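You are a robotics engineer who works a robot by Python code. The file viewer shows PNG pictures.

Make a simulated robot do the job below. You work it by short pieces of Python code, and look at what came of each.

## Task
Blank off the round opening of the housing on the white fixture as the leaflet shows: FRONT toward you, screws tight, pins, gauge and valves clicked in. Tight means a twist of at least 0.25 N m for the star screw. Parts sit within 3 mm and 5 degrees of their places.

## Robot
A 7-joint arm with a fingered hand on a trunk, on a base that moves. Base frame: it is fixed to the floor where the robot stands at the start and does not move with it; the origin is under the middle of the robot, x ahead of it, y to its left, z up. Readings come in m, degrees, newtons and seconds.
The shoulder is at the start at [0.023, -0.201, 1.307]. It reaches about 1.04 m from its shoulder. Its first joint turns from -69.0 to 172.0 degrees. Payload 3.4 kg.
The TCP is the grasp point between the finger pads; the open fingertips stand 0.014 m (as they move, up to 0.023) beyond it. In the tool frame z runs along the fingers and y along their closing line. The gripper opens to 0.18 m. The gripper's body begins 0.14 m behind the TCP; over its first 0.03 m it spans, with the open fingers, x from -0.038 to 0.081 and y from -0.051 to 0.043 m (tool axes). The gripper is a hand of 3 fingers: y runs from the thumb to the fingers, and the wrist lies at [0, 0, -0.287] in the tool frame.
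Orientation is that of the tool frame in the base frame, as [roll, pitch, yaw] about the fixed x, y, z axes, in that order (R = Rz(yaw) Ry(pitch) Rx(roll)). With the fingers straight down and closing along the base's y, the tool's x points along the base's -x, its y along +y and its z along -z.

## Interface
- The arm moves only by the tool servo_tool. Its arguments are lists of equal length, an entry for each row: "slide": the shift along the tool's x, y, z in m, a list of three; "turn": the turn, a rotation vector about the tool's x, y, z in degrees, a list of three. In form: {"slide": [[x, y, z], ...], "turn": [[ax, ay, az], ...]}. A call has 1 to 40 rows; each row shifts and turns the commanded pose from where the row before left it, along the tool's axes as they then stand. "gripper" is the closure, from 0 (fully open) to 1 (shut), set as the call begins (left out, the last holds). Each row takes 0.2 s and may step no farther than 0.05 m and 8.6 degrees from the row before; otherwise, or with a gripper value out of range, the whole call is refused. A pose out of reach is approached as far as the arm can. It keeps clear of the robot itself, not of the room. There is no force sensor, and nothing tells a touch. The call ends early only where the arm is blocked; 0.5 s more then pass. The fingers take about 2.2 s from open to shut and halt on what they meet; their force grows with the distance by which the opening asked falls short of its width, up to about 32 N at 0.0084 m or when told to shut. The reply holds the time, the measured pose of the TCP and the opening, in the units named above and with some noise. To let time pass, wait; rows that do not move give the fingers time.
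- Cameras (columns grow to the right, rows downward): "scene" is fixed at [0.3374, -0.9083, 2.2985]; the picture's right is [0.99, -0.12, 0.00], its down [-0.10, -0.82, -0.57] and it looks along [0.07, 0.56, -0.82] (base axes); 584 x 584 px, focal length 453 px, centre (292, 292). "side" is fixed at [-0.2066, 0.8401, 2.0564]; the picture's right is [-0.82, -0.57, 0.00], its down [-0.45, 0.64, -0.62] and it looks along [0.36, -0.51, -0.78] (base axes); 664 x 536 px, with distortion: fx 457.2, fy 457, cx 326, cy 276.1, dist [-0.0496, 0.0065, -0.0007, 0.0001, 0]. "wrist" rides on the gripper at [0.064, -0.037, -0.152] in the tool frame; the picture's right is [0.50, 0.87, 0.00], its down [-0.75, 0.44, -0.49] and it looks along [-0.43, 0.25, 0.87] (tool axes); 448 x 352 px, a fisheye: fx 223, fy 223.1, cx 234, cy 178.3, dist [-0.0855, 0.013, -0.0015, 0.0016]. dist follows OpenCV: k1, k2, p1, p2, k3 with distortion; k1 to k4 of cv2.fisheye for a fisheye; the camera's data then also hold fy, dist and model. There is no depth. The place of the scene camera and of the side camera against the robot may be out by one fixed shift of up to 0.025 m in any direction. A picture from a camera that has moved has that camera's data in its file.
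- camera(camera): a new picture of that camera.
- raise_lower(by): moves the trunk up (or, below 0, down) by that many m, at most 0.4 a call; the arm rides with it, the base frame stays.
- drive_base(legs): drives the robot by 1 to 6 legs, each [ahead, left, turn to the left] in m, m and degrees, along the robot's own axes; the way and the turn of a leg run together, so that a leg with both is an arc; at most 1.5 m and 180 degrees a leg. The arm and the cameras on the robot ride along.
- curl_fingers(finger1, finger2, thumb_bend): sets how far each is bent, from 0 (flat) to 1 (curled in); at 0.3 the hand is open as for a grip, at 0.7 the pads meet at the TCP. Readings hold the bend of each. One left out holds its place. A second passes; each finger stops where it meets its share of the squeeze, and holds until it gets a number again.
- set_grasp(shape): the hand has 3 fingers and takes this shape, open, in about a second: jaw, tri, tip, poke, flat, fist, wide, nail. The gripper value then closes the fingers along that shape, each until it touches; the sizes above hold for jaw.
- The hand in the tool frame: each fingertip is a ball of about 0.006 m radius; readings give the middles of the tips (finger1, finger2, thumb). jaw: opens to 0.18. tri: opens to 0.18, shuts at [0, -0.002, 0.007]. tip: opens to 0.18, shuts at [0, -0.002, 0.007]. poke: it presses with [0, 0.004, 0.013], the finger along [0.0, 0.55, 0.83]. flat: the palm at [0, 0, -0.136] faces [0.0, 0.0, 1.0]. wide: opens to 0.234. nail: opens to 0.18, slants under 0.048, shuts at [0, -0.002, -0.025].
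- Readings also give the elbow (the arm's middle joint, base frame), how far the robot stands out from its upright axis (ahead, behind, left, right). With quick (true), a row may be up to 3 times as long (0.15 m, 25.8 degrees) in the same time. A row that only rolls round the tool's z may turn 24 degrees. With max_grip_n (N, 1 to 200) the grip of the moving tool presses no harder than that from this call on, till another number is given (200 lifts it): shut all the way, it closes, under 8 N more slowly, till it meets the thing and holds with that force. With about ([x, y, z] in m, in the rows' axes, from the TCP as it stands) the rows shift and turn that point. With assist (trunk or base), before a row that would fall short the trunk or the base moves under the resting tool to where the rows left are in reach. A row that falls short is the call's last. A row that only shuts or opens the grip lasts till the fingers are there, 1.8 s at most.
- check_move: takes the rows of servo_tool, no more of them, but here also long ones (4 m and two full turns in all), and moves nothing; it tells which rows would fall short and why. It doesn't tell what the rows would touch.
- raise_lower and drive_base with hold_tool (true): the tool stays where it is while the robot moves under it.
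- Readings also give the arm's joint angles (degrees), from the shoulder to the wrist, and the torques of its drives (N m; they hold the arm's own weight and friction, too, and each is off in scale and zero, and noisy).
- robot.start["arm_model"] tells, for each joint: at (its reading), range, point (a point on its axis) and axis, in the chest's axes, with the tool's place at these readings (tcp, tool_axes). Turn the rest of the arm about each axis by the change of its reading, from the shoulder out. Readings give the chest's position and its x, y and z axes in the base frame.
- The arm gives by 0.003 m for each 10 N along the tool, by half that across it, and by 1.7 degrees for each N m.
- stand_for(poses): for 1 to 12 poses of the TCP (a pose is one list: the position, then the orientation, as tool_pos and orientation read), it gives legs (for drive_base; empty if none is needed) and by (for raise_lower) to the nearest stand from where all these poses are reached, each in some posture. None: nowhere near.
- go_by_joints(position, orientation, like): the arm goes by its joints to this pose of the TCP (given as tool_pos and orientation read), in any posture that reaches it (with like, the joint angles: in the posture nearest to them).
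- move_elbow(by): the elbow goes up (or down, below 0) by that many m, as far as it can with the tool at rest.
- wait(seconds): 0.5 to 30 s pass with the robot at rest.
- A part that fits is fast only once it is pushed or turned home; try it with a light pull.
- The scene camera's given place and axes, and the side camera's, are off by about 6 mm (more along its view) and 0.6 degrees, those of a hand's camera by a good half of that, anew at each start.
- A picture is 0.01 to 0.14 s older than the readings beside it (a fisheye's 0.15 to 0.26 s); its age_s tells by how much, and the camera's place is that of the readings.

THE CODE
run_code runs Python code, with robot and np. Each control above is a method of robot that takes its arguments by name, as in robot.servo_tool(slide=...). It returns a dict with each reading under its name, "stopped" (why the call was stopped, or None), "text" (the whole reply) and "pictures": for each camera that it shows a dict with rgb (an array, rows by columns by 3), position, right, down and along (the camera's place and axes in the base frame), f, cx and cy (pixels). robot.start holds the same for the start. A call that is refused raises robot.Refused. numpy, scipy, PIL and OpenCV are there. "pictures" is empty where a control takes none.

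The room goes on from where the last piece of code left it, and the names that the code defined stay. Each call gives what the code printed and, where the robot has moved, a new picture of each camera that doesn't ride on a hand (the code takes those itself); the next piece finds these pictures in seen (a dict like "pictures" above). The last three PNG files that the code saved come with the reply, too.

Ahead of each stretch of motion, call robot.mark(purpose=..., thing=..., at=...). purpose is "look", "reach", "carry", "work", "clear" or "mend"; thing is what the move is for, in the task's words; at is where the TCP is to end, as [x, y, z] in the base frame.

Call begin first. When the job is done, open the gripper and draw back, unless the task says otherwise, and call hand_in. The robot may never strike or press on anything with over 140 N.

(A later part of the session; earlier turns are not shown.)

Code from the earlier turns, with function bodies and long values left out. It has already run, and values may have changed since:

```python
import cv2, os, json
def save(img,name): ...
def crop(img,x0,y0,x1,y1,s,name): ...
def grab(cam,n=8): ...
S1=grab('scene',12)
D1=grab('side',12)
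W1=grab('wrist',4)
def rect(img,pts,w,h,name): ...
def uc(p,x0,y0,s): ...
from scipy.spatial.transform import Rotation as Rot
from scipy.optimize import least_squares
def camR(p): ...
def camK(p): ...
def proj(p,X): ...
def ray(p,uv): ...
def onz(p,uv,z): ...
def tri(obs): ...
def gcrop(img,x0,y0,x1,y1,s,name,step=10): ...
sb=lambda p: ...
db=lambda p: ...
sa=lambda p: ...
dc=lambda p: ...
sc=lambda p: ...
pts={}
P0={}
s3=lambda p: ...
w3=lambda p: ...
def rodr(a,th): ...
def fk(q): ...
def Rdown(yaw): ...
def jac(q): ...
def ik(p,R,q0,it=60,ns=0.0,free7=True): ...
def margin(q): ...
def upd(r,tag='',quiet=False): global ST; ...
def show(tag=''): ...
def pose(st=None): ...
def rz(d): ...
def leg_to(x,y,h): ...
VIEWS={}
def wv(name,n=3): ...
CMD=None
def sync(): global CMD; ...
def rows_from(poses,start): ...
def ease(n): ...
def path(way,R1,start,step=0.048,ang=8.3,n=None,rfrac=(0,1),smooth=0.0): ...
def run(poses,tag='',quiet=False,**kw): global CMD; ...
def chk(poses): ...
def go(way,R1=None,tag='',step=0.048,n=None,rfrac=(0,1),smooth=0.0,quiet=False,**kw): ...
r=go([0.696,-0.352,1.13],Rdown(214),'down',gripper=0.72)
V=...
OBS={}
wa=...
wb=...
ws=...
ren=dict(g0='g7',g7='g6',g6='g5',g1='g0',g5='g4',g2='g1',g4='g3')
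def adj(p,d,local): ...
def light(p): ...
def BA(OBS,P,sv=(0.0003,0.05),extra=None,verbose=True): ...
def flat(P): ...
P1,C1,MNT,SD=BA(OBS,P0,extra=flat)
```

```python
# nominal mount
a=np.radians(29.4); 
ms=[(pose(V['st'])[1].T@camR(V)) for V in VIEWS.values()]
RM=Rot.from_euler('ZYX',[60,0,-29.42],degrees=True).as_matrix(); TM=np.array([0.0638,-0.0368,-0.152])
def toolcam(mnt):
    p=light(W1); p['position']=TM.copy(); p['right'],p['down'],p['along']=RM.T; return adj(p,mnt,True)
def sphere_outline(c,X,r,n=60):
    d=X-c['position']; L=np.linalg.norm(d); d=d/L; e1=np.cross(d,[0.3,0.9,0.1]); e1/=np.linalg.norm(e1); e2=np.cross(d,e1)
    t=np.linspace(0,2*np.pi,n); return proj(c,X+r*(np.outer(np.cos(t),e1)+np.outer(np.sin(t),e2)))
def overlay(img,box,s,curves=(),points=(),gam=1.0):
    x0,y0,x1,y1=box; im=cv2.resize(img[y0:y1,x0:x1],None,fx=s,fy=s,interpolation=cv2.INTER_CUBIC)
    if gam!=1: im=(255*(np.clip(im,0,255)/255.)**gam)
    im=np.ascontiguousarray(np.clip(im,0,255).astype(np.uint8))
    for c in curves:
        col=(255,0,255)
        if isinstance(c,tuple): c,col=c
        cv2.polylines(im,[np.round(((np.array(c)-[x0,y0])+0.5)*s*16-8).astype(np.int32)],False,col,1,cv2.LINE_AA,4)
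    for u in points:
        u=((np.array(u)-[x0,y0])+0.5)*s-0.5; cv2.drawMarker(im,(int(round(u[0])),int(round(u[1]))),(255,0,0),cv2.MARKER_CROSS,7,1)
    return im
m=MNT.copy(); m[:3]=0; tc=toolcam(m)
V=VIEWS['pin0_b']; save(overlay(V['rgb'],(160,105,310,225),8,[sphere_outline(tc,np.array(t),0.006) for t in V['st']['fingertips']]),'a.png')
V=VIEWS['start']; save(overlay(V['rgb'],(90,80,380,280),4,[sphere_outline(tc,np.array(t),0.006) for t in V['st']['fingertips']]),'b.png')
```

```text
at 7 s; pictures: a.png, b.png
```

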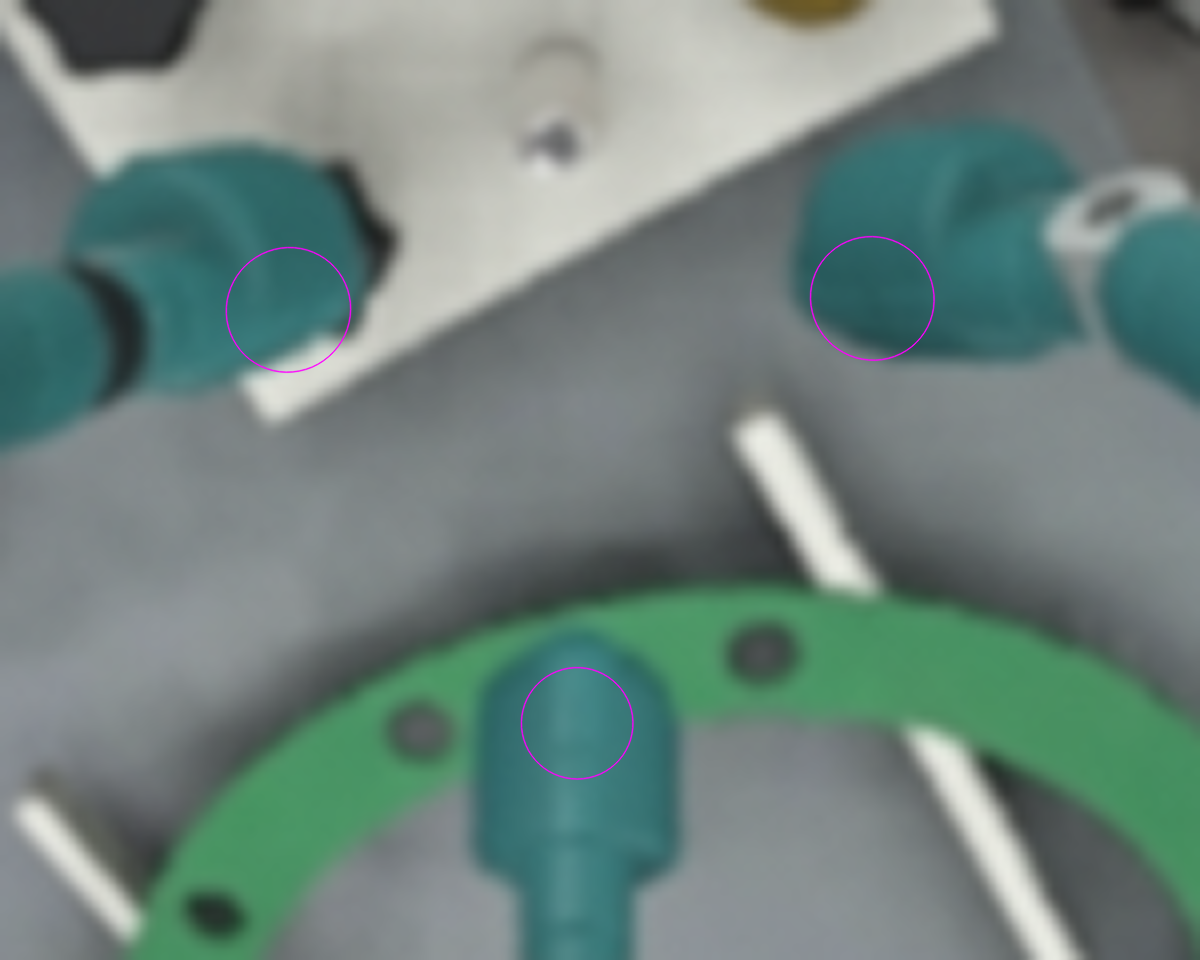

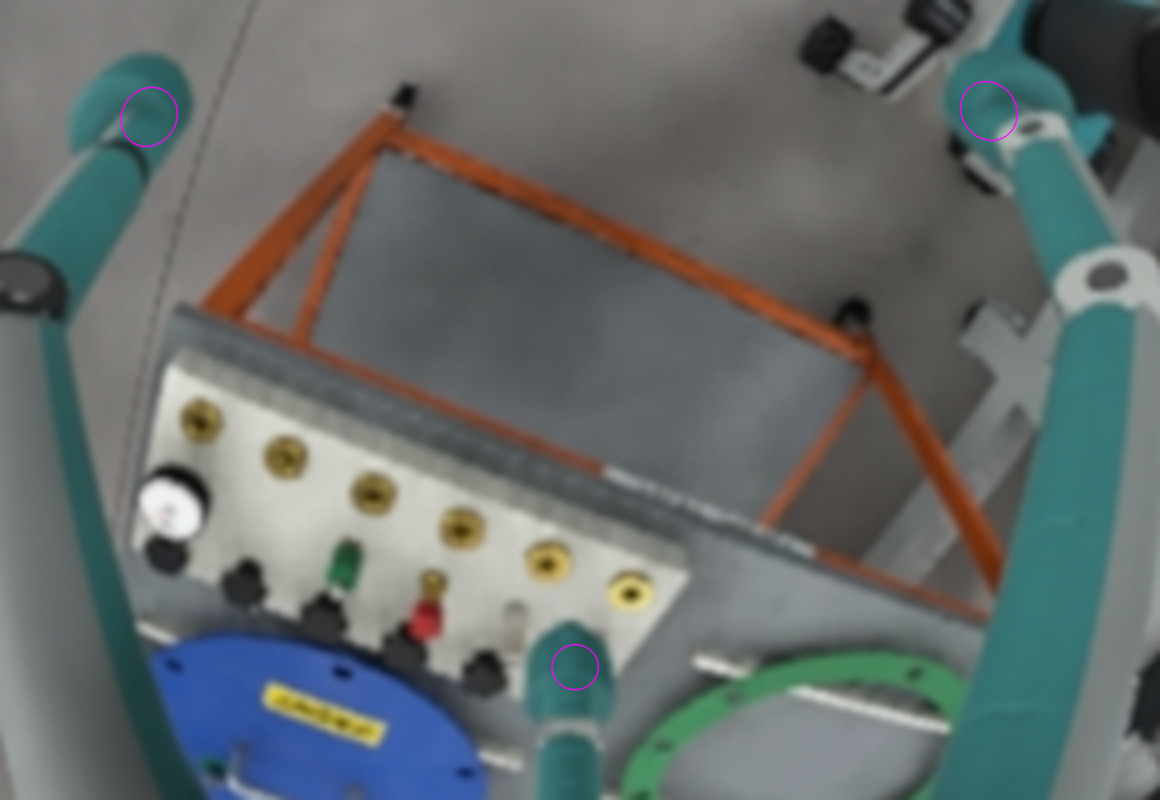

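```python
sync()
r=go([0.6995,-0.3475,1.015],Rdown(254),'down2',gripper=0.78)
V=wv('pin0_c')
def corr(V,m=None): return adj(light(V),MNT if m is None else m,True)
c=corr(V)
save(overlay(V['rgb'],(0,0,448,352),3,points=[proj(c,X)[0] for k,X in P1.items() if k[0]!='f']),'a.png')
```

```text
[down2] t=8.5 stop=None pos=[0.6997, -0.3456, 1.0148] ori=[179.7, 0.0, -106.0] w=0.0406 base=[0.104, -0.0366, 30.4]
    q=[10.5, 100.1, -36.6, 94.1, -81.1, 63.9, 44.4] tau=[6.89, 18.29, 7.08, -0.4, 0.29, 0.09, 0.17] chestz=1.4066
    tips=[[0.0235, 0.0126, 0.0069], [-0.0227, 0.0131, 0.0078], [0.0, -0.0259, 0.0074]] bend=[0.61, 0.61, 0.61]
at 9 s; pictures: scene, side, a.png
```

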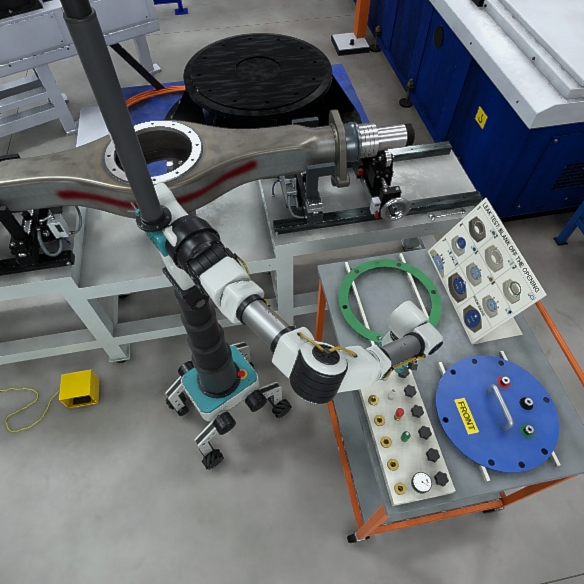

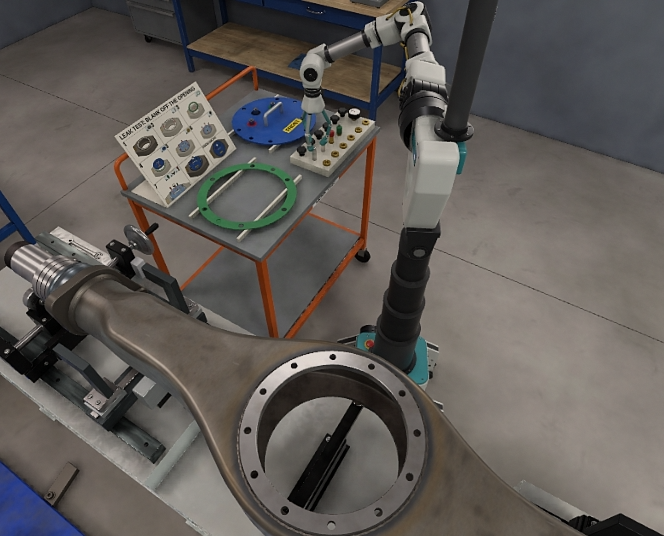

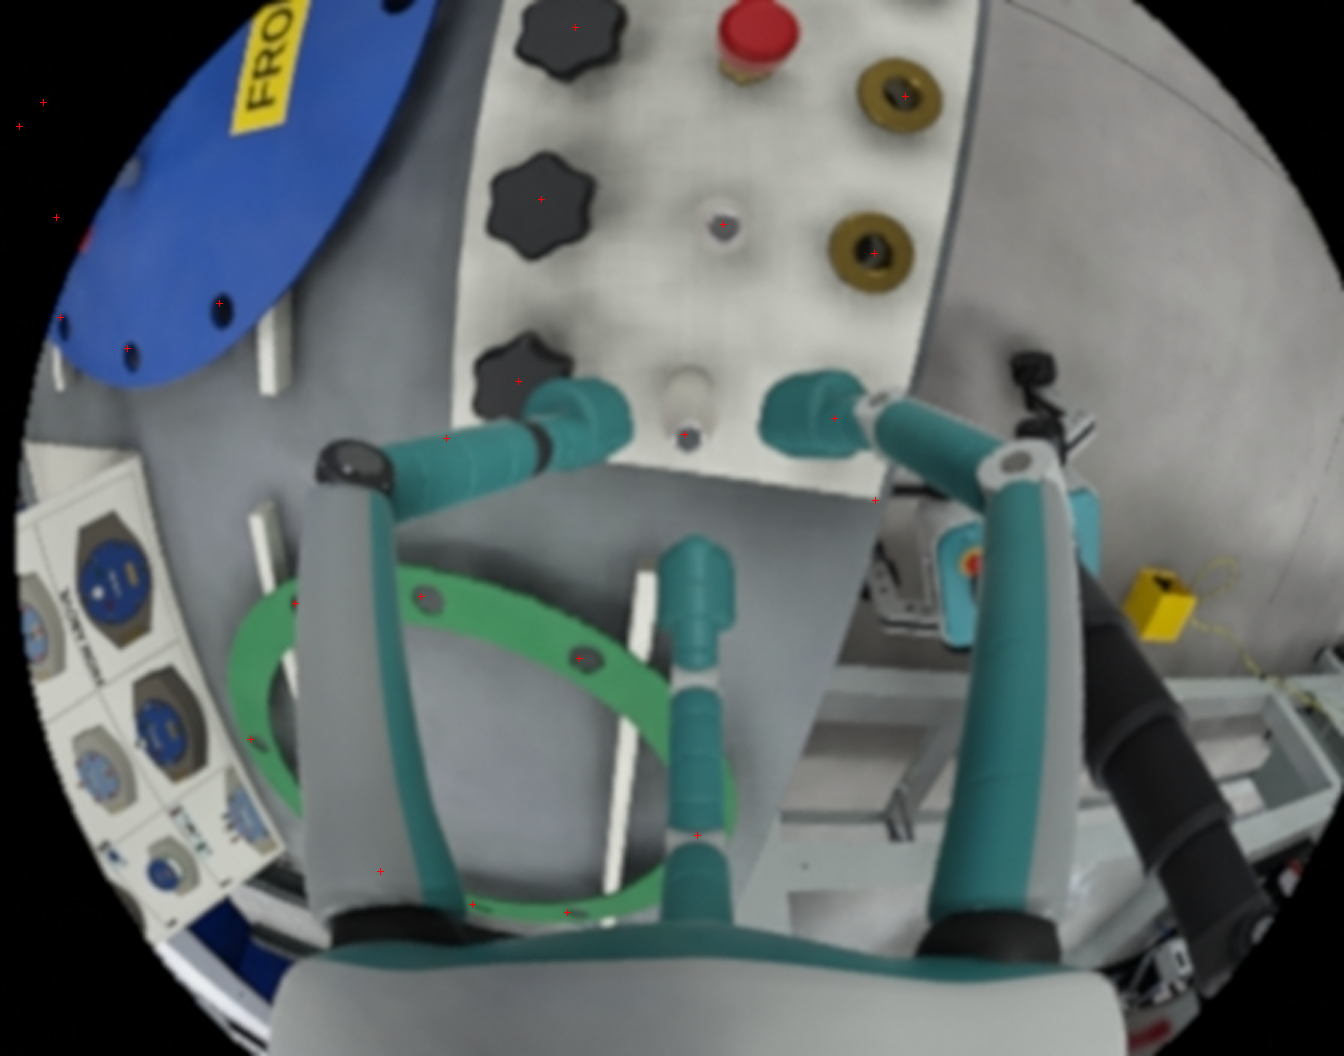

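```python
V2=grab('wrist',3); print(V2['position'],V['position'],V2['age_s'],V['age_s'],V2['right'],V['right'])
d=np.abs(V2['f32']-V['f32']).mean(2); print(d.mean(),d.max())
p,R=pose(V['st']); print(R.T@(V['position']-p),Rot.from_matrix(R.T@camR(V)).as_euler('ZYX',degrees=True))
save(np.clip(d*10,0,255).astype(np.uint8),'a.png')
def campose(V):
    R=Rot.from_matrix(camR(V)).as_matrix()@RM.T; return V['position']-R@TM,R
for n,W in VIEWS.items():
    p,R=campose(W); st=W['st']; pf,Rf,_,_=fk(np.array(st['joint angles'])); Rc=np.array(st['chest axes']).T
    print(n,'cam',p,Rot.from_matrix(R).as_euler('xyz',degrees=True).round(2),'read',st['tool_pos'],st['orientation'],'fk',Rc@pf+st['chest position'],Rot.from_matrix(Rc@Rf).as_euler('xyz',degrees=True).round(2))
```

```text
[ 0.7178 -0.4169  1.1658] [ 0.7178 -0.4169  1.1658] 0.224 0.224 [-0.9704 -0.2417  0.0056] [-0.9704 -0.2417  0.0056]
6.8220706 15.777776
[ 0.0635 -0.0363 -0.1512] [ 60.0135   0.0646 -29.4686]
start cam [ 0.3527 -0.5702  1.2587] [ 179.95   -0.17 -179.95] read [0.3535, -0.5707, 1.2594] [179.8, -0.1, 180.0] fk [ 0.3499 -0.5634  1.2641] [-179.71   -0.06 -179.97]
pin0_a cam [ 0.6955 -0.3498  1.3588] [ 179.9    -0.12 -149.46] read [0.6951, -0.3498, 1.3608] [180.0, -0.2, -149.5] fk [ 0.6898 -0.3446  1.3653] [-179.69   -0.04 -149.45]
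pin0_b cam [ 0.6944 -0.3519  1.1287] [-179.83    0.13 -145.91] read [0.6945, -0.3525, 1.1304] [180.0, 0.0, -145.8] fk [ 0.6895 -0.3469  1.1352] [-179.44   -0.03 -145.98]
pin0_c cam [ 0.6991 -0.3451  1.0141] [ 179.62    0.01 -106.01] read [0.6997, -0.3456, 1.0148] [179.7, 0.0, -106.0] fk [ 0.6952 -0.3409  1.0192] [ 179.94   -0.22 -105.98]
at 9 s; pictures: a.png
```

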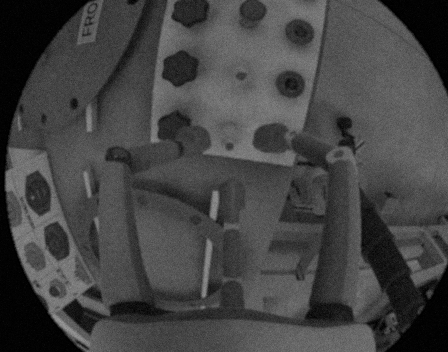

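```python
upd(robot.wait(seconds=0.5),'wait')
V3=wv('pin0_c2'); p,R=campose(V3); print(p,Rot.from_matrix(R).as_euler('xyz',degrees=True).round(2),V3['age_s'])
a=V3['f32']/V3['f32'].mean(); b=V['f32']/V['f32'].mean()
save(np.clip(128+(a-b).mean(2)*400,0,255).astype(np.uint8).repeat(2,0).repeat(2,1),'b.png')
c=corr(V3)
save(overlay(V3['rgb'],(0,0,448,352),3,points=[proj(c,X)[0] for k,X in P1.items() if k[0]!='f']),'a.png')
```

```text
[wait] t=9.0 stop=None pos=[0.6996, -0.3454, 1.0149] ori=[179.7, 0.0, -106.1] w=0.0406 base=[0.104, -0.0365, 30.4]
    q=[10.5, 100.2, -36.6, 94.1, -81.1, 63.8, 44.5] tau=[7.31, 18.96, 6.76, -0.04, 0.38, 0.08, 0.25] chestz=1.4065
    tips=[[0.0235, 0.0126, 0.0069], [-0.0227, 0.0131, 0.0078], [0.0, -0.0259, 0.0074]] bend=[0.61, 0.61, 0.61]
[ 0.699  -0.345   1.0142] [ 179.67    0.01 -106.08] 0.202
at 9 s; pictures: scene, side, b.png, a.png
```

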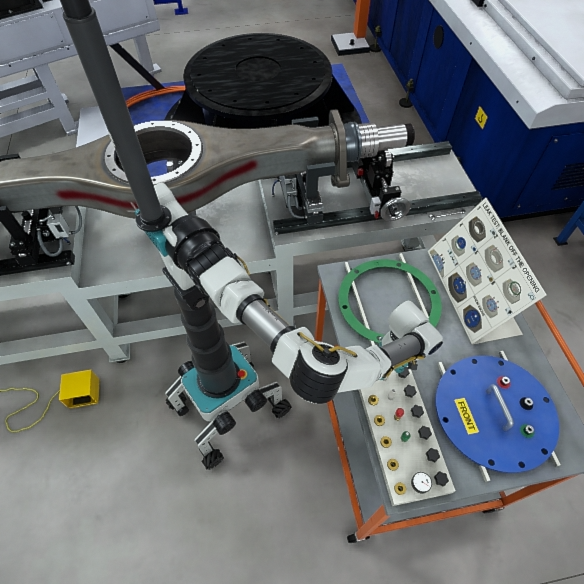

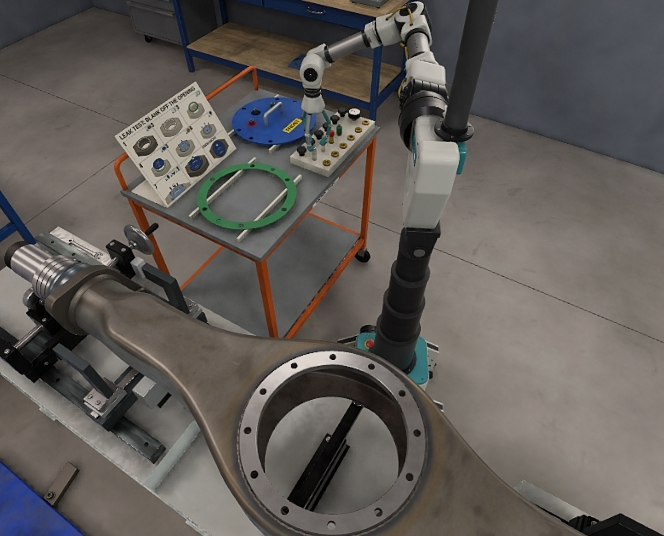

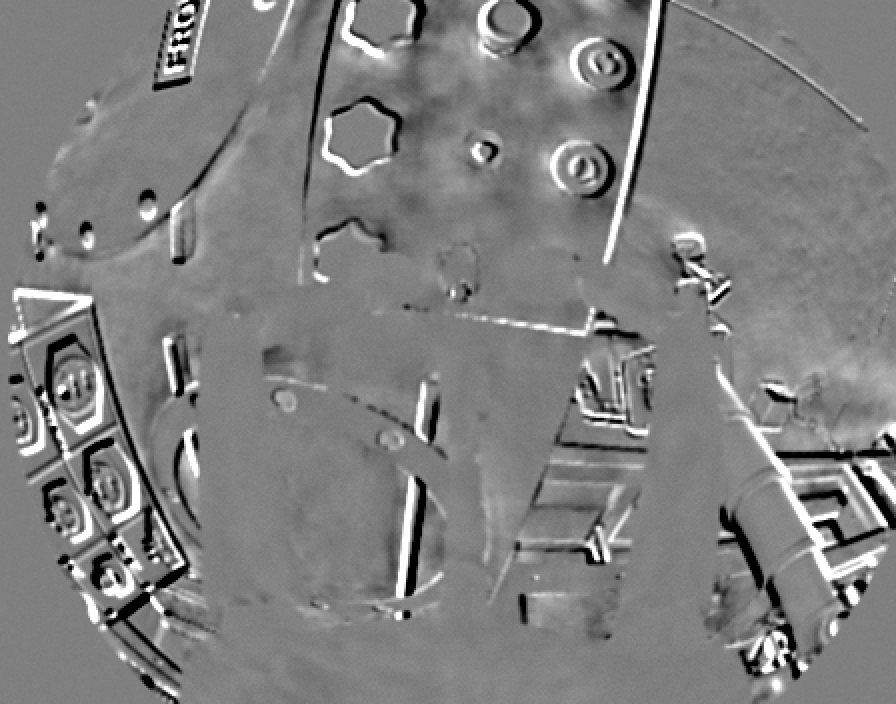

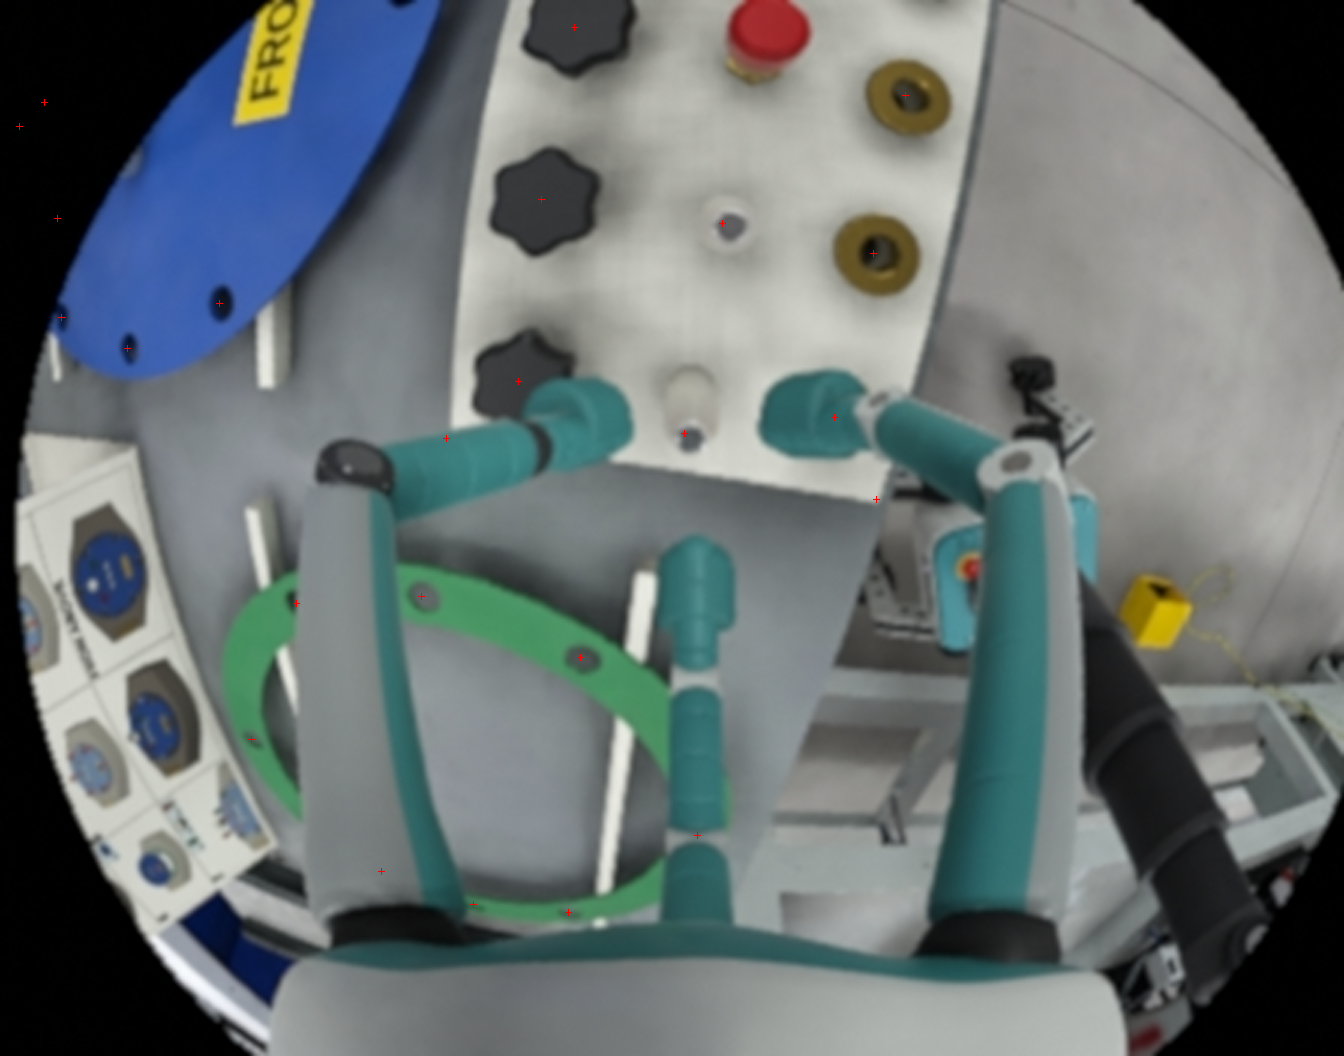

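```python
del VIEWS['pin0_c']
def patch(c,img,X,half,res=0.00025,ang=0):
    n=int(round(half/res)); g=np.arange(-n,n+1)*res; xx,yy=np.meshgrid(g,-g)
    Pw=np.c_[xx.ravel(),yy.ravel(),np.zeros(xx.size)]@rz(ang).T+X
    uv=proj(c,Pw).reshape(2*n+1,2*n+1,2).astype(np.float32)
    return cv2.remap(img,uv[...,0],uv[...,1],cv2.INTER_CUBIC)
def tile(ims,cols):
    h=max(i.shape[0] for i in ims); w=max(i.shape[1] for i in ims); rows=-(-len(ims)//cols)
    T=np.zeros((rows*h,cols*w,3),np.uint8)
    for i,im in enumerate(ims): T[(i//cols)*h:(i//cols)*h+im.shape[0],(i%cols)*w:(i%cols)*w+im.shape[1]]=np.clip(im,0,255)
    return T
def rings(im,radii,res):
    im=np.ascontiguousarray(np.clip(im,0,255).astype(np.uint8)); n=im.shape[0]//2
    for r in radii: cv2.circle(im,(n*16,n*16),int(r/res*16),(255,0,255),1,cv2.LINE_AA,4)
    cv2.drawMarker(im,(n,n),(255,0,0),cv2.MARKER_CROSS,7,1); return im
c=corr(V3); res=0.00015
save(tile([rings(patch(c,V3['f32'],P1[k],0.025,res),rr,res) for k,rr in [('w1',[.007,.015]),('w2',[.007,.015]),('s1',[.016,.02]),('pin1top',[.004,.008]),('pin0top',[.004,.008]),('g6',[.008]),('g7',[.008]),('p1',[.007]),('p2',[.007])]],3),'a.png')
gcrop(V3['rgb'],150,0,330,180,6,'b.png')
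```

```text
at 9 s; pictures: a.png, b.png
```

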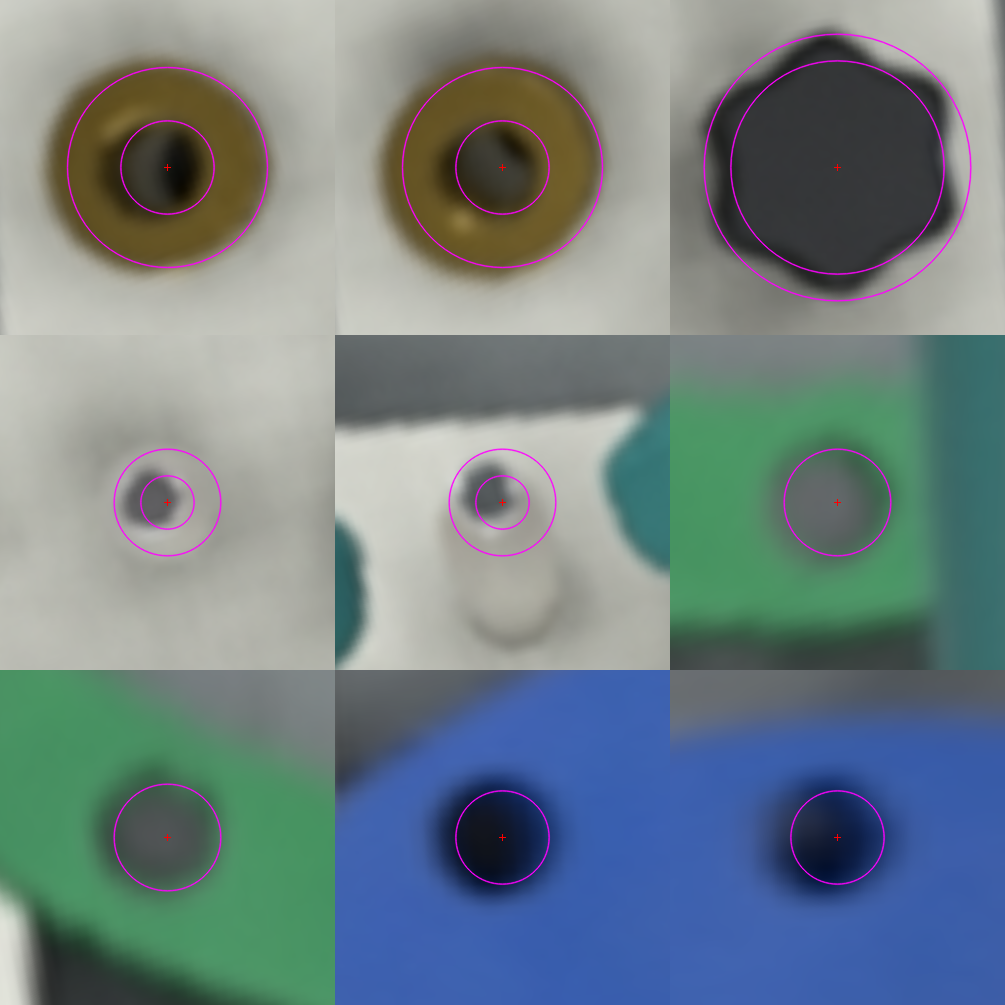

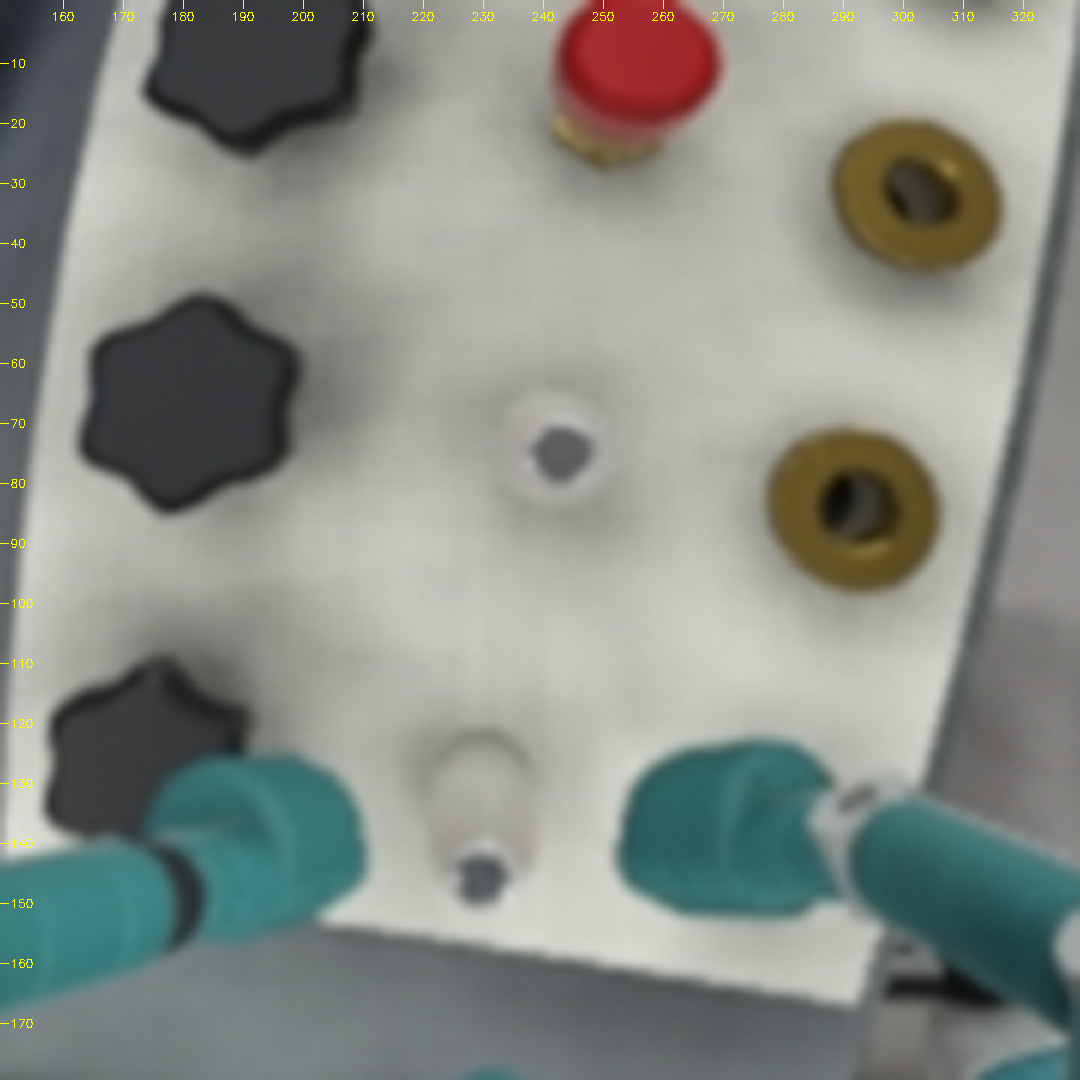

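```python
def pp(c,X,dx,dy,res=0.00015): return proj(c,X+np.array([dx*res,-dy*res,0]))[0]
c=corr(V3)
for k,(dx,dy) in dict(w1=(-9,0),w2=(-10,1),s1=(-7,-5),pin1top=(-15,-4),pin0top=(-15,-12),g6=(-6,-1),g7=(-6,-3),p1=(-7,-1),p2=(-6,0)).items():
    OBS[('pin0_c2',k)]=(pp(c,P1[k],dx,dy),0.3)
OBS[('pin0_c2','t0')]=(np.array(w3((877,504))),0.7); OBS[('pin0_c2','g4')]=(np.array(w3((252,740))),0.7); OBS[('pin0_c2','g1')]=(np.array(w3((570,914))),0.7)
import inspect
LOOSE={'pin0_b':[0.0005,0.0005,0.003,0.1,0.1,0.3]}
def BA(OBS,P,sv=(0.0003,0.05),extra=None,verbose=True,mprior=None):
    names=sorted({k for v,k in OBS}); vs=sorted({v for v,k in OBS if v in VIEWS})
    cnt={k:sum(1 for v,kk in OBS if kk==k) for k in names}; names=[k for k in names if cnt[k]>=2]
    idx={k:i for i,k in enumerate(names)}
    base={v:light(VIEWS[v]) for v in vs}; base['scene']=light(S1); base['side']=light(D1)
    by={v:[k for vv,k in OBS if vv==v and k in idx] for v in base}
    U={v:np.array([OBS[(v,k)][0] for k in by[v]]) for v in base}; SG={v:np.array([OBS[(v,k)][1] for k in by[v]]) for v in base}
    n0=24+6*len(vs)
    def cams(x):
        c={'scene':adj(base['scene'],x[0:6]+np.r_[x[12:15],0,0,0],False),'side':adj(base['side'],x[6:12]+np.r_[x[15:18],0,0,0],False)}
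        for i,v in enumerate(vs): c[v]=adj(adj(base[v],x[24+6*i:30+6*i],False),x[18:24],True)
        return c
    sig=np.r_[[0.006]*3,[0.01]*3,[0.006]*3,[0.01]*3,[0.012]*6,[0.003]*3,[0.006]*3]
    for v in vs:
        l=np.array(LOOSE.get(v,[sv[0]]*3+[sv[1]]*3),float); l[3:]=np.radians(l[3:]); sig=np.r_[sig,l]
    def res(x):
        c=cams(x); X=x[n0:].reshape(-1,3); r=[x[:n0]/sig]
        for v in base:
            if len(by[v]): r.append(((proj(c[v],X[[idx[k] for k in by[v]]])-U[v])/SG[v][:,None]).ravel())
        if extra: r.append(extra({k:X[i] for k,i in idx.items()}))
        if mprior: r.append(mprior(x[18:24]))
        return np.concatenate(r)
    x0=np.r_[np.zeros(n0),np.array([P[k] for k in names]).ravel()]
    s=least_squares(res,x0,loss='soft_l1',f_scale=2,x_scale=0.001)
    x=s.x; c=cams(x); X=x[n0:].reshape(-1,3); Pn={k:X[i] for k,i in idx.items()}
    cov=np.linalg.inv(s.jac.T@s.jac); sd=np.sqrt(np.diag(cov))
    if verbose:
        print('scene',x[0:3]+x[12:15],np.degrees(x[3:6])); print('side',x[6:9]+x[15:18],np.degrees(x[9:12])); print('mount',x[18:21],np.degrees(x[21:24]),'sd',sd[18:21],np.degrees(sd[21:24]))
        for v in base:
            if len(by[v]):
                e=proj(c[v],X[[idx[k] for k in by[v]]])-U[v]; n=np.linalg.norm(e,axis=1)
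                print(v,'rms',np.sqrt((e**2).mean()).round(2),[(k,round(float(a),1)) for k,a in zip(by[v],n) if a>1.0], ((x[24+6*vs.index(v):27+6*vs.index(v)]*1000).round(2),np.degrees(x[27+6*vs.index(v):30+6*vs.index(v)]).round(2)) if v in vs else '')
    return Pn,c,x[18:24],{k:sd[n0+3*i:n0+3*i+3] for k,i in idx.items()}
P1,C1,MNT,SD=BA(OBS,P1,extra=flat)
for k in ['pin0top','pin1top','w0','w1','s1','t0','g0','p0','f0']: print(k,P1[k],(SD[k]*1000).round(1))
tc=toolcam(MNT); print(tc['position'])
save(overlay(V3['rgb'],(160,105,310,225),8,[sphere_outline(tc,np.array(t),0.006) for t in V3['st']['fingertips']],[proj(tc,[0,0,z])[0] for z in (0,0.04,0.09)]),'a.png')
```

```text
scene [ 0.0019  0.0114 -0.0091] [-0.463   0.2826 -0.002 ]
side [ 0.0038  0.013  -0.0072] [ 0.1942 -0.2243 -0.2312]
mount [ 0.0035 -0.0004 -0.0012] [0.0795 0.3404 0.3011] sd [0.0012 0.0019 0.0026] [0.1155 0.1328 0.1462]
pin0_a rms 0.22 [] (array([-0.15, -0.02,  0.05]), array([-0.01,  0.03, -0.  ]))
pin0_b rms 0.2 [] (array([ 0.03,  0.04, -0.54]), array([-0.  ,  0.04, -0.02]))
pin0_c2 rms 0.18 [] (array([ 0.04, -0.01, -0.12]), array([-0.  , -0.  ,  0.01]))
start rms 0.39 [] (array([0.09, 0.  , 0.08]), array([ 0.  , -0.04, -0.  ]))
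scene rms 0.17 [] 
side rms 0.18 [] 
pin0top [ 0.6985 -0.3475  0.9797] [1.1 1.2 3.6]
pin1top [ 0.703  -0.4127  0.9775] [1.1 1.1 3.8]
w0 [ 0.6419 -0.3507  0.9301] [1.2 1.1 3.2]
w1 [ 0.6465 -0.417   0.9301] [1.1 1.  3.2]
s1 [ 0.7628 -0.4085  0.9474] [1.2 1.2 3.4]
t0 [ 0.6108 -0.3183  0.9232] [1.2 1.2 3.5]
g0 [ 0.6251 -0.0575  0.9125] [1.3 1.5 3.2]
p0 [ 0.8562 -0.5006  0.9144] [1.6 1.5 3.3]
f0 [0.1428 0.5975 1.1551] [2.9 3.3 3.7]
[ 0.0664 -0.0342 -0.1528]
at 9 s; pictures: a.png
```

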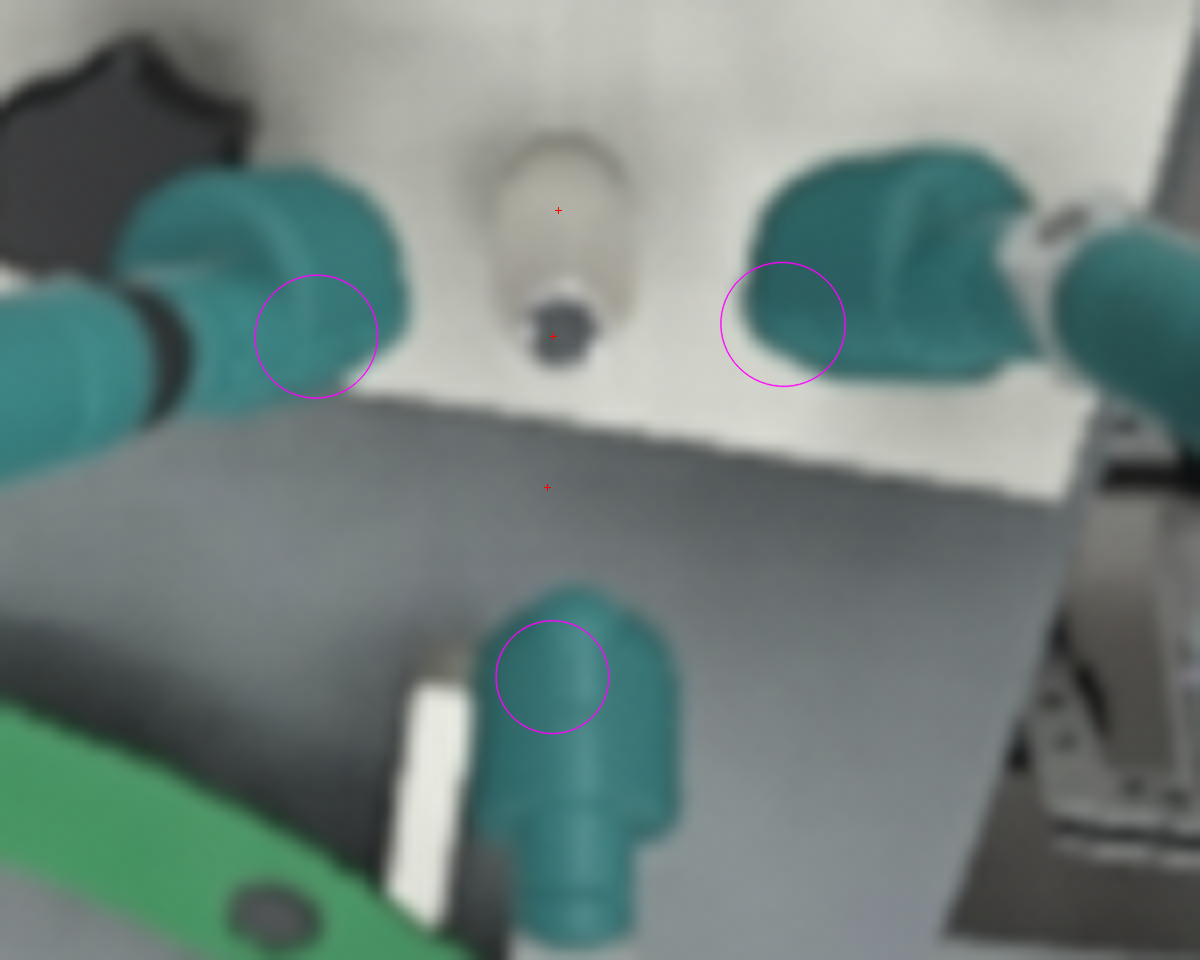

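```python
e2=np.array([np.cos(np.radians(150)),np.sin(np.radians(150)),0])
def mprior(m):
    tc=toolcam(m); a=proj(tc,e2*0.0263+[0,0,0.0073])[0]; b=proj(tc,e2*0.035+[0,0,-0.125])[0]; c_=proj(tc,e2*0.096+[0,0,0.007])[0]
    return np.array([(a[0]-231.7)/0.3,(a[1]-184.9)/0.8,(b[0]-232.2)/0.6,(c_[0]-232.0)/0.4])
P1,C1,MNT,SD=BA(OBS,P1,sv=(0.0006,0.07),extra=flat,mprior=mprior); print(mprior(MNT))
for k in ['pin0top','pin1top','w0','w1','s1','t0','g0','p0','f0']: print(k,P1[k],(SD[k]*1000).round(1))
tc=toolcam(MNT); print(tc['position'])
c=corr(V3)
def circ(X,r,n=48,R=None):
    t=np.linspace(0,2*np.pi,n); d=np.c_[np.cos(t),np.sin(t),0*t]*r
    return np.array(X)+(d if R is None else d@R.T)
X=onz(c,OBS[('pin0_c2','pin0top')][0],P1['pin0top'][2])[0]; print('pin',X,'tool',campose(V3)[0])
zt=P1['t0'][2]
save(overlay(V3['rgb'],(160,105,310,225),8,[sphere_outline(tc,np.array(t),0.006) for t in V3['st']['fingertips']]+[proj(c,circ([X[0],X[1],z],0.008)) for z in (zt,X[2]-0.008)],[proj(tc,[0,0,z])[0] for z in (0,0.04,0.09)]),'a.png')
```

```text
scene [ 0.006   0.0096 -0.0044] [-0.4114  0.2871  0.1621]
side [ 0.0028  0.0121 -0.0009] [ 0.2071 -0.1874 -0.0702]
mount [ 0.0004  0.0027 -0.0049] [0.0108 0.4764 0.1789] sd [0.0004 0.0008 0.0023] [0.1164 0.1096 0.1514]
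pin0_a rms 0.22 [] (array([-0.43,  0.11,  0.16]), array([-0.  ,  0.03, -0.  ]))
pin0_b rms 0.21 [] (array([-0.08,  0.31, -0.73]), array([ 0.02,  0.06, -0.01]))
pin0_c2 rms 0.19 [] (array([ 0.27, -0.95, -0.36]), array([-0.04, -0.02,  0.01]))
start rms 0.38 [] (array([0.25, 0.17, 0.22]), array([ 0.02, -0.05,  0.01]))
scene rms 0.17 [] 
side rms 0.18 [] 
[-0.2665  0.6572 -0.1375 -0.1056]
pin0top [ 0.7011 -0.3469  0.9845] [0.6 1.3 2.9]
pin1top [ 0.7058 -0.4121  0.9819] [0.7 1.2 3.1]
w0 [ 0.6444 -0.3503  0.9346] [0.9 1.2 2.3]
w1 [ 0.6492 -0.4164  0.9346] [0.8 1.1 2.3]
s1 [ 0.7656 -0.4076  0.9518] [0.8 1.3 2.6]
t0 [ 0.6133 -0.3179  0.9278] [0.9 1.3 2.8]
g0 [ 0.6267 -0.0566  0.9171] [1.1 1.6 2.5]
p0 [ 0.8593 -0.4995  0.9187] [1.2 1.6 2.5]
f0 [0.1424 0.5974 1.1602] [3.1 3.6 3.1]
[ 0.0641 -0.0364 -0.1576]
pin [ 0.7007 -0.3456  0.9845] tool [ 0.699  -0.345   1.0142]
at 9 s; pictures: a.png
```

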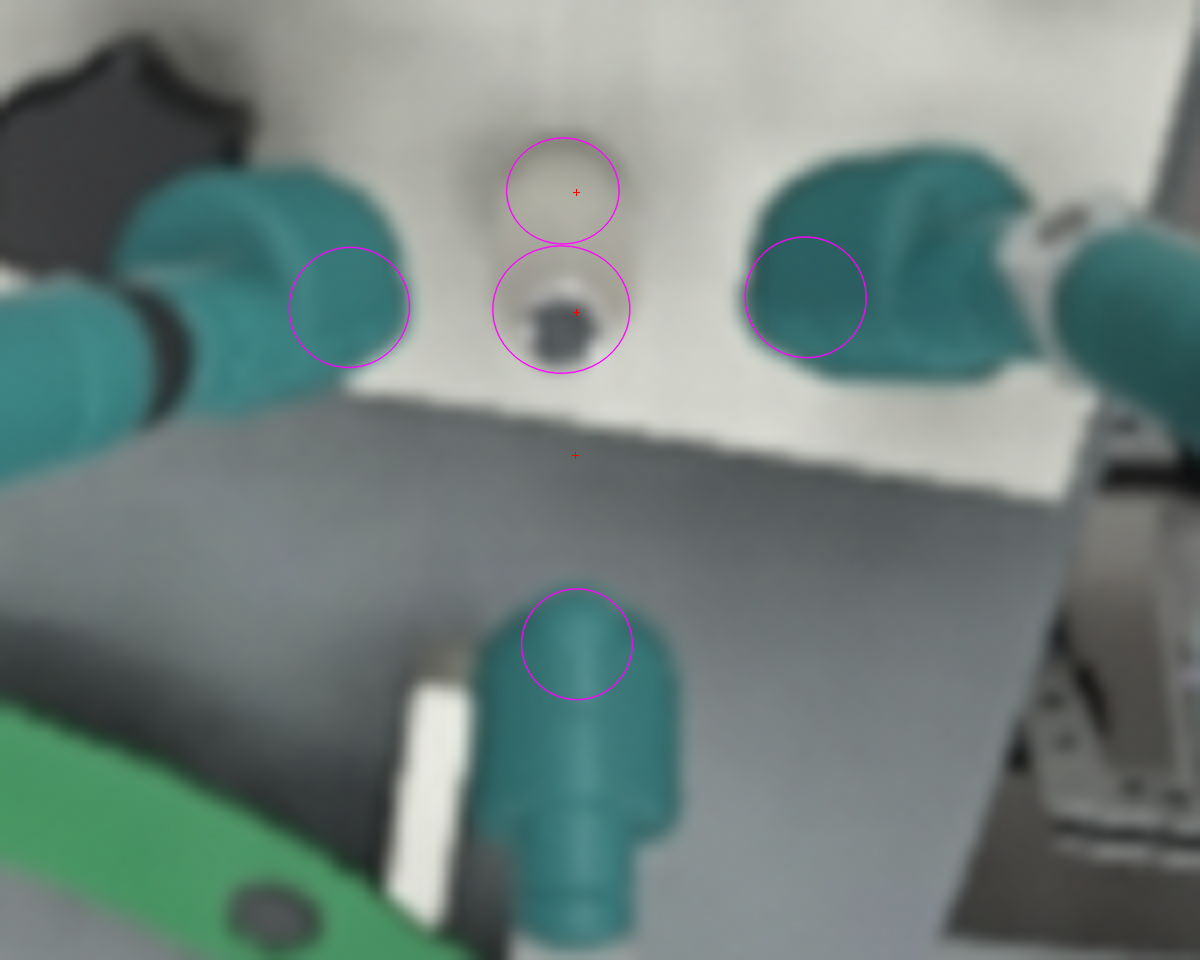

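```python
CMD=campose(V3)
r=go([0.7007,-0.3457,0.958],Rdown(254),'pin0 down',step=0.025)
def grip(g,n=1,tag='grip',quiet=False,**kw): return run([CMD]*n,tag,quiet,gripper=g,**kw)
r=grip(1.0,max_grip_n=25)
V=wv('pin0_g'); print(campose(V)[0])
tc=toolcam(MNT)
save(overlay(V['rgb'],(160,105,310,225),8,[sphere_outline(tc,np.array(t),0.006) for t in V['st']['fingertips']],[proj(tc,[0,0,z])[0] for z in (-0.026,0.031)]),'a.png')
```

```text
[pin0 down] t=10.3 stop=None pos=[0.702, -0.345, 0.9591] ori=[-179.9, 0.0, -106.0] w=0.0406 base=[0.104, -0.0366, 30.4]
    q=[8.7, 94.0, -36.9, 90.9, -86.5, 61.5, 45.1] tau=[7.39, 18.42, 7.01, 0.09, 0.27, 0.15, 0.23] chestz=1.4065
    tips=[[0.0235, 0.0126, 0.0069], [-0.0227, 0.0131, 0.0078], [0.0, -0.0259, 0.0074]] bend=[0.61, 0.61, 0.61]
[grip] t=12.1 stop=None pos=[0.7019, -0.345, 0.9587] ori=[-179.8, 0.0, -106.0] w=0.0162 base=[0.104, -0.0365, 30.4]
    q=[8.6, 94.1, -37.0, 91.0, -86.5, 61.4, 45.2] tau=[7.11, 19.26, 6.46, 0.44, 0.39, 0.12, 0.2] chestz=1.4065
    tips=[[0.013, 0.0084, 0.0073], [-0.0089, 0.0062, 0.0061], [0.0004, -0.0115, 0.0061]] bend=[0.66, 0.68, 0.67]
[ 0.7015 -0.3451  0.9595]
at 12 s; pictures: scene, side, a.png
```

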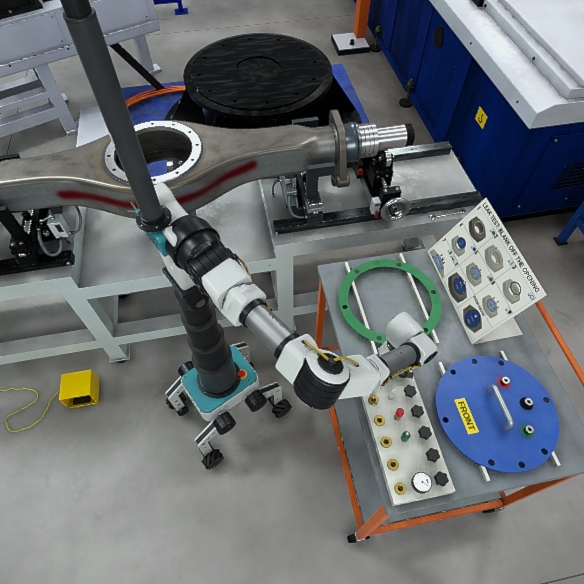

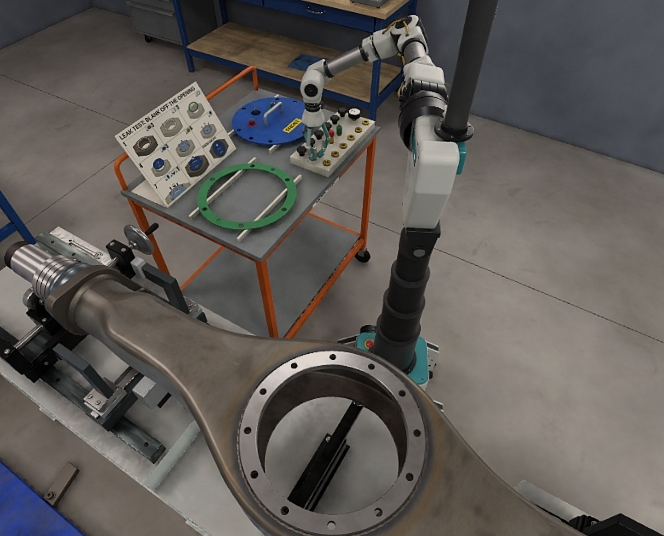

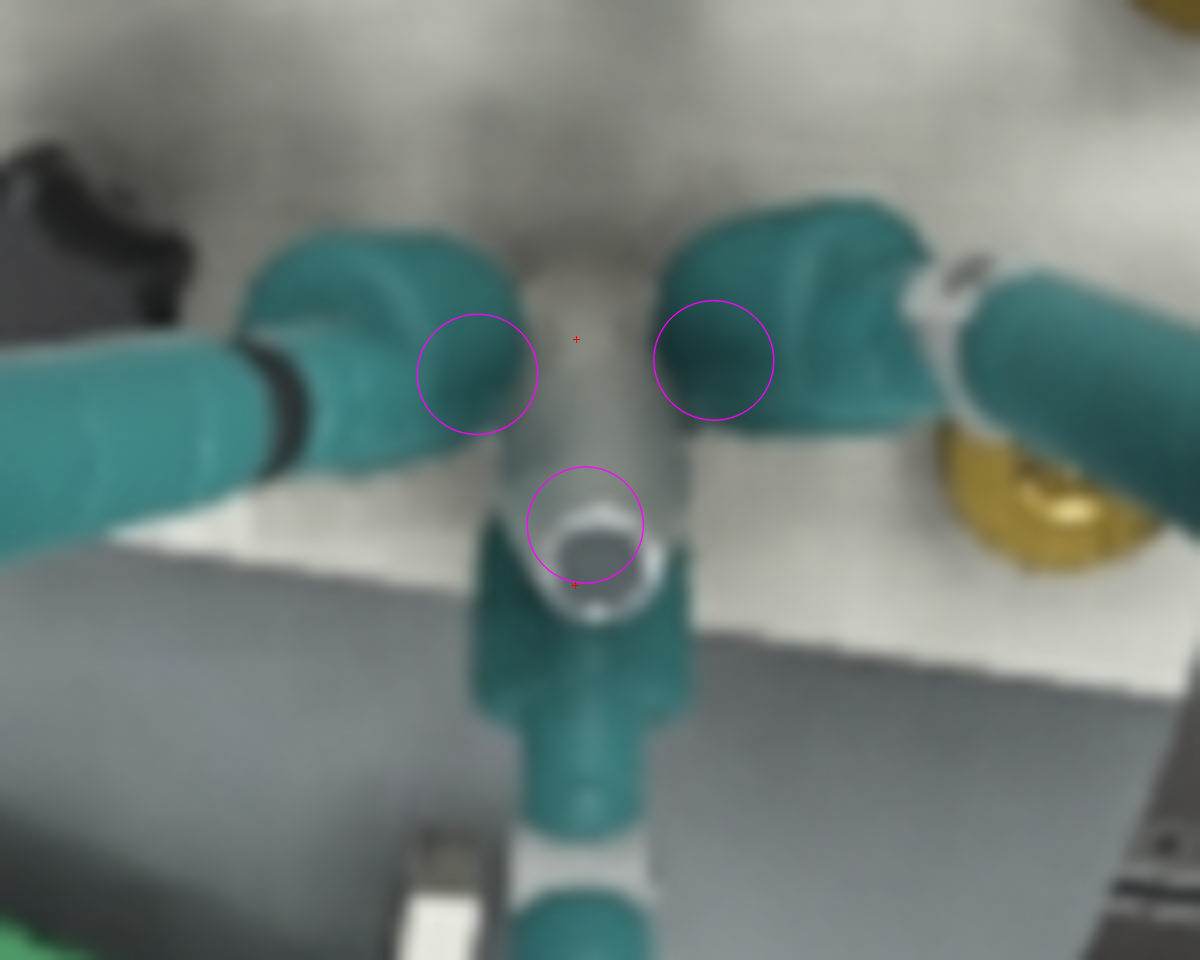

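```python
robot.mark(purpose='carry',thing='first guide pin',at=[0.142,0.597,1.192])
CMD=campose(V)
def lift_poses(z,slow=(0.006,0.016,0.032),R1=None,xy=None):
    p,R=CMD; ps=[(p+[0,0,d],R) for d in slow]
    tgt=np.r_[p[:2] if xy is None else xy,z]
    return ps+path([tgt],R if R1 is None else R1,ps[-1] if ps else CMD)
r=run(lift_poses(1.30),'lift')
V=wv('pin0_up',2)
s=grab('side',3)
crop(V['rgb'],160,105,310,225,6,'a.png'); gcrop(s['rgb'],270,0,360,90,10,'b.png')
```

```text
[lift] t=14.9 stop=None pos=[0.7018, -0.3472, 1.3011] ori=[-179.8, 0.0, -106.0] w=0.0164 base=[0.1039, -0.0366, 30.4]
    q=[16.0, 118.6, -18.8, 90.2, -63.0, 88.9, 37.9] tau=[6.37, 17.41, 7.4, -3.47, 0.58, 0.1, 0.17] chestz=1.407
    tips=[[0.0123, 0.0079, 0.0059], [-0.0076, 0.0063, 0.0062], [-0.0006, -0.011, 0.0064]] bend=[0.67, 0.69, 0.67]
at 15 s; pictures: scene, side, a.png, b.png
```

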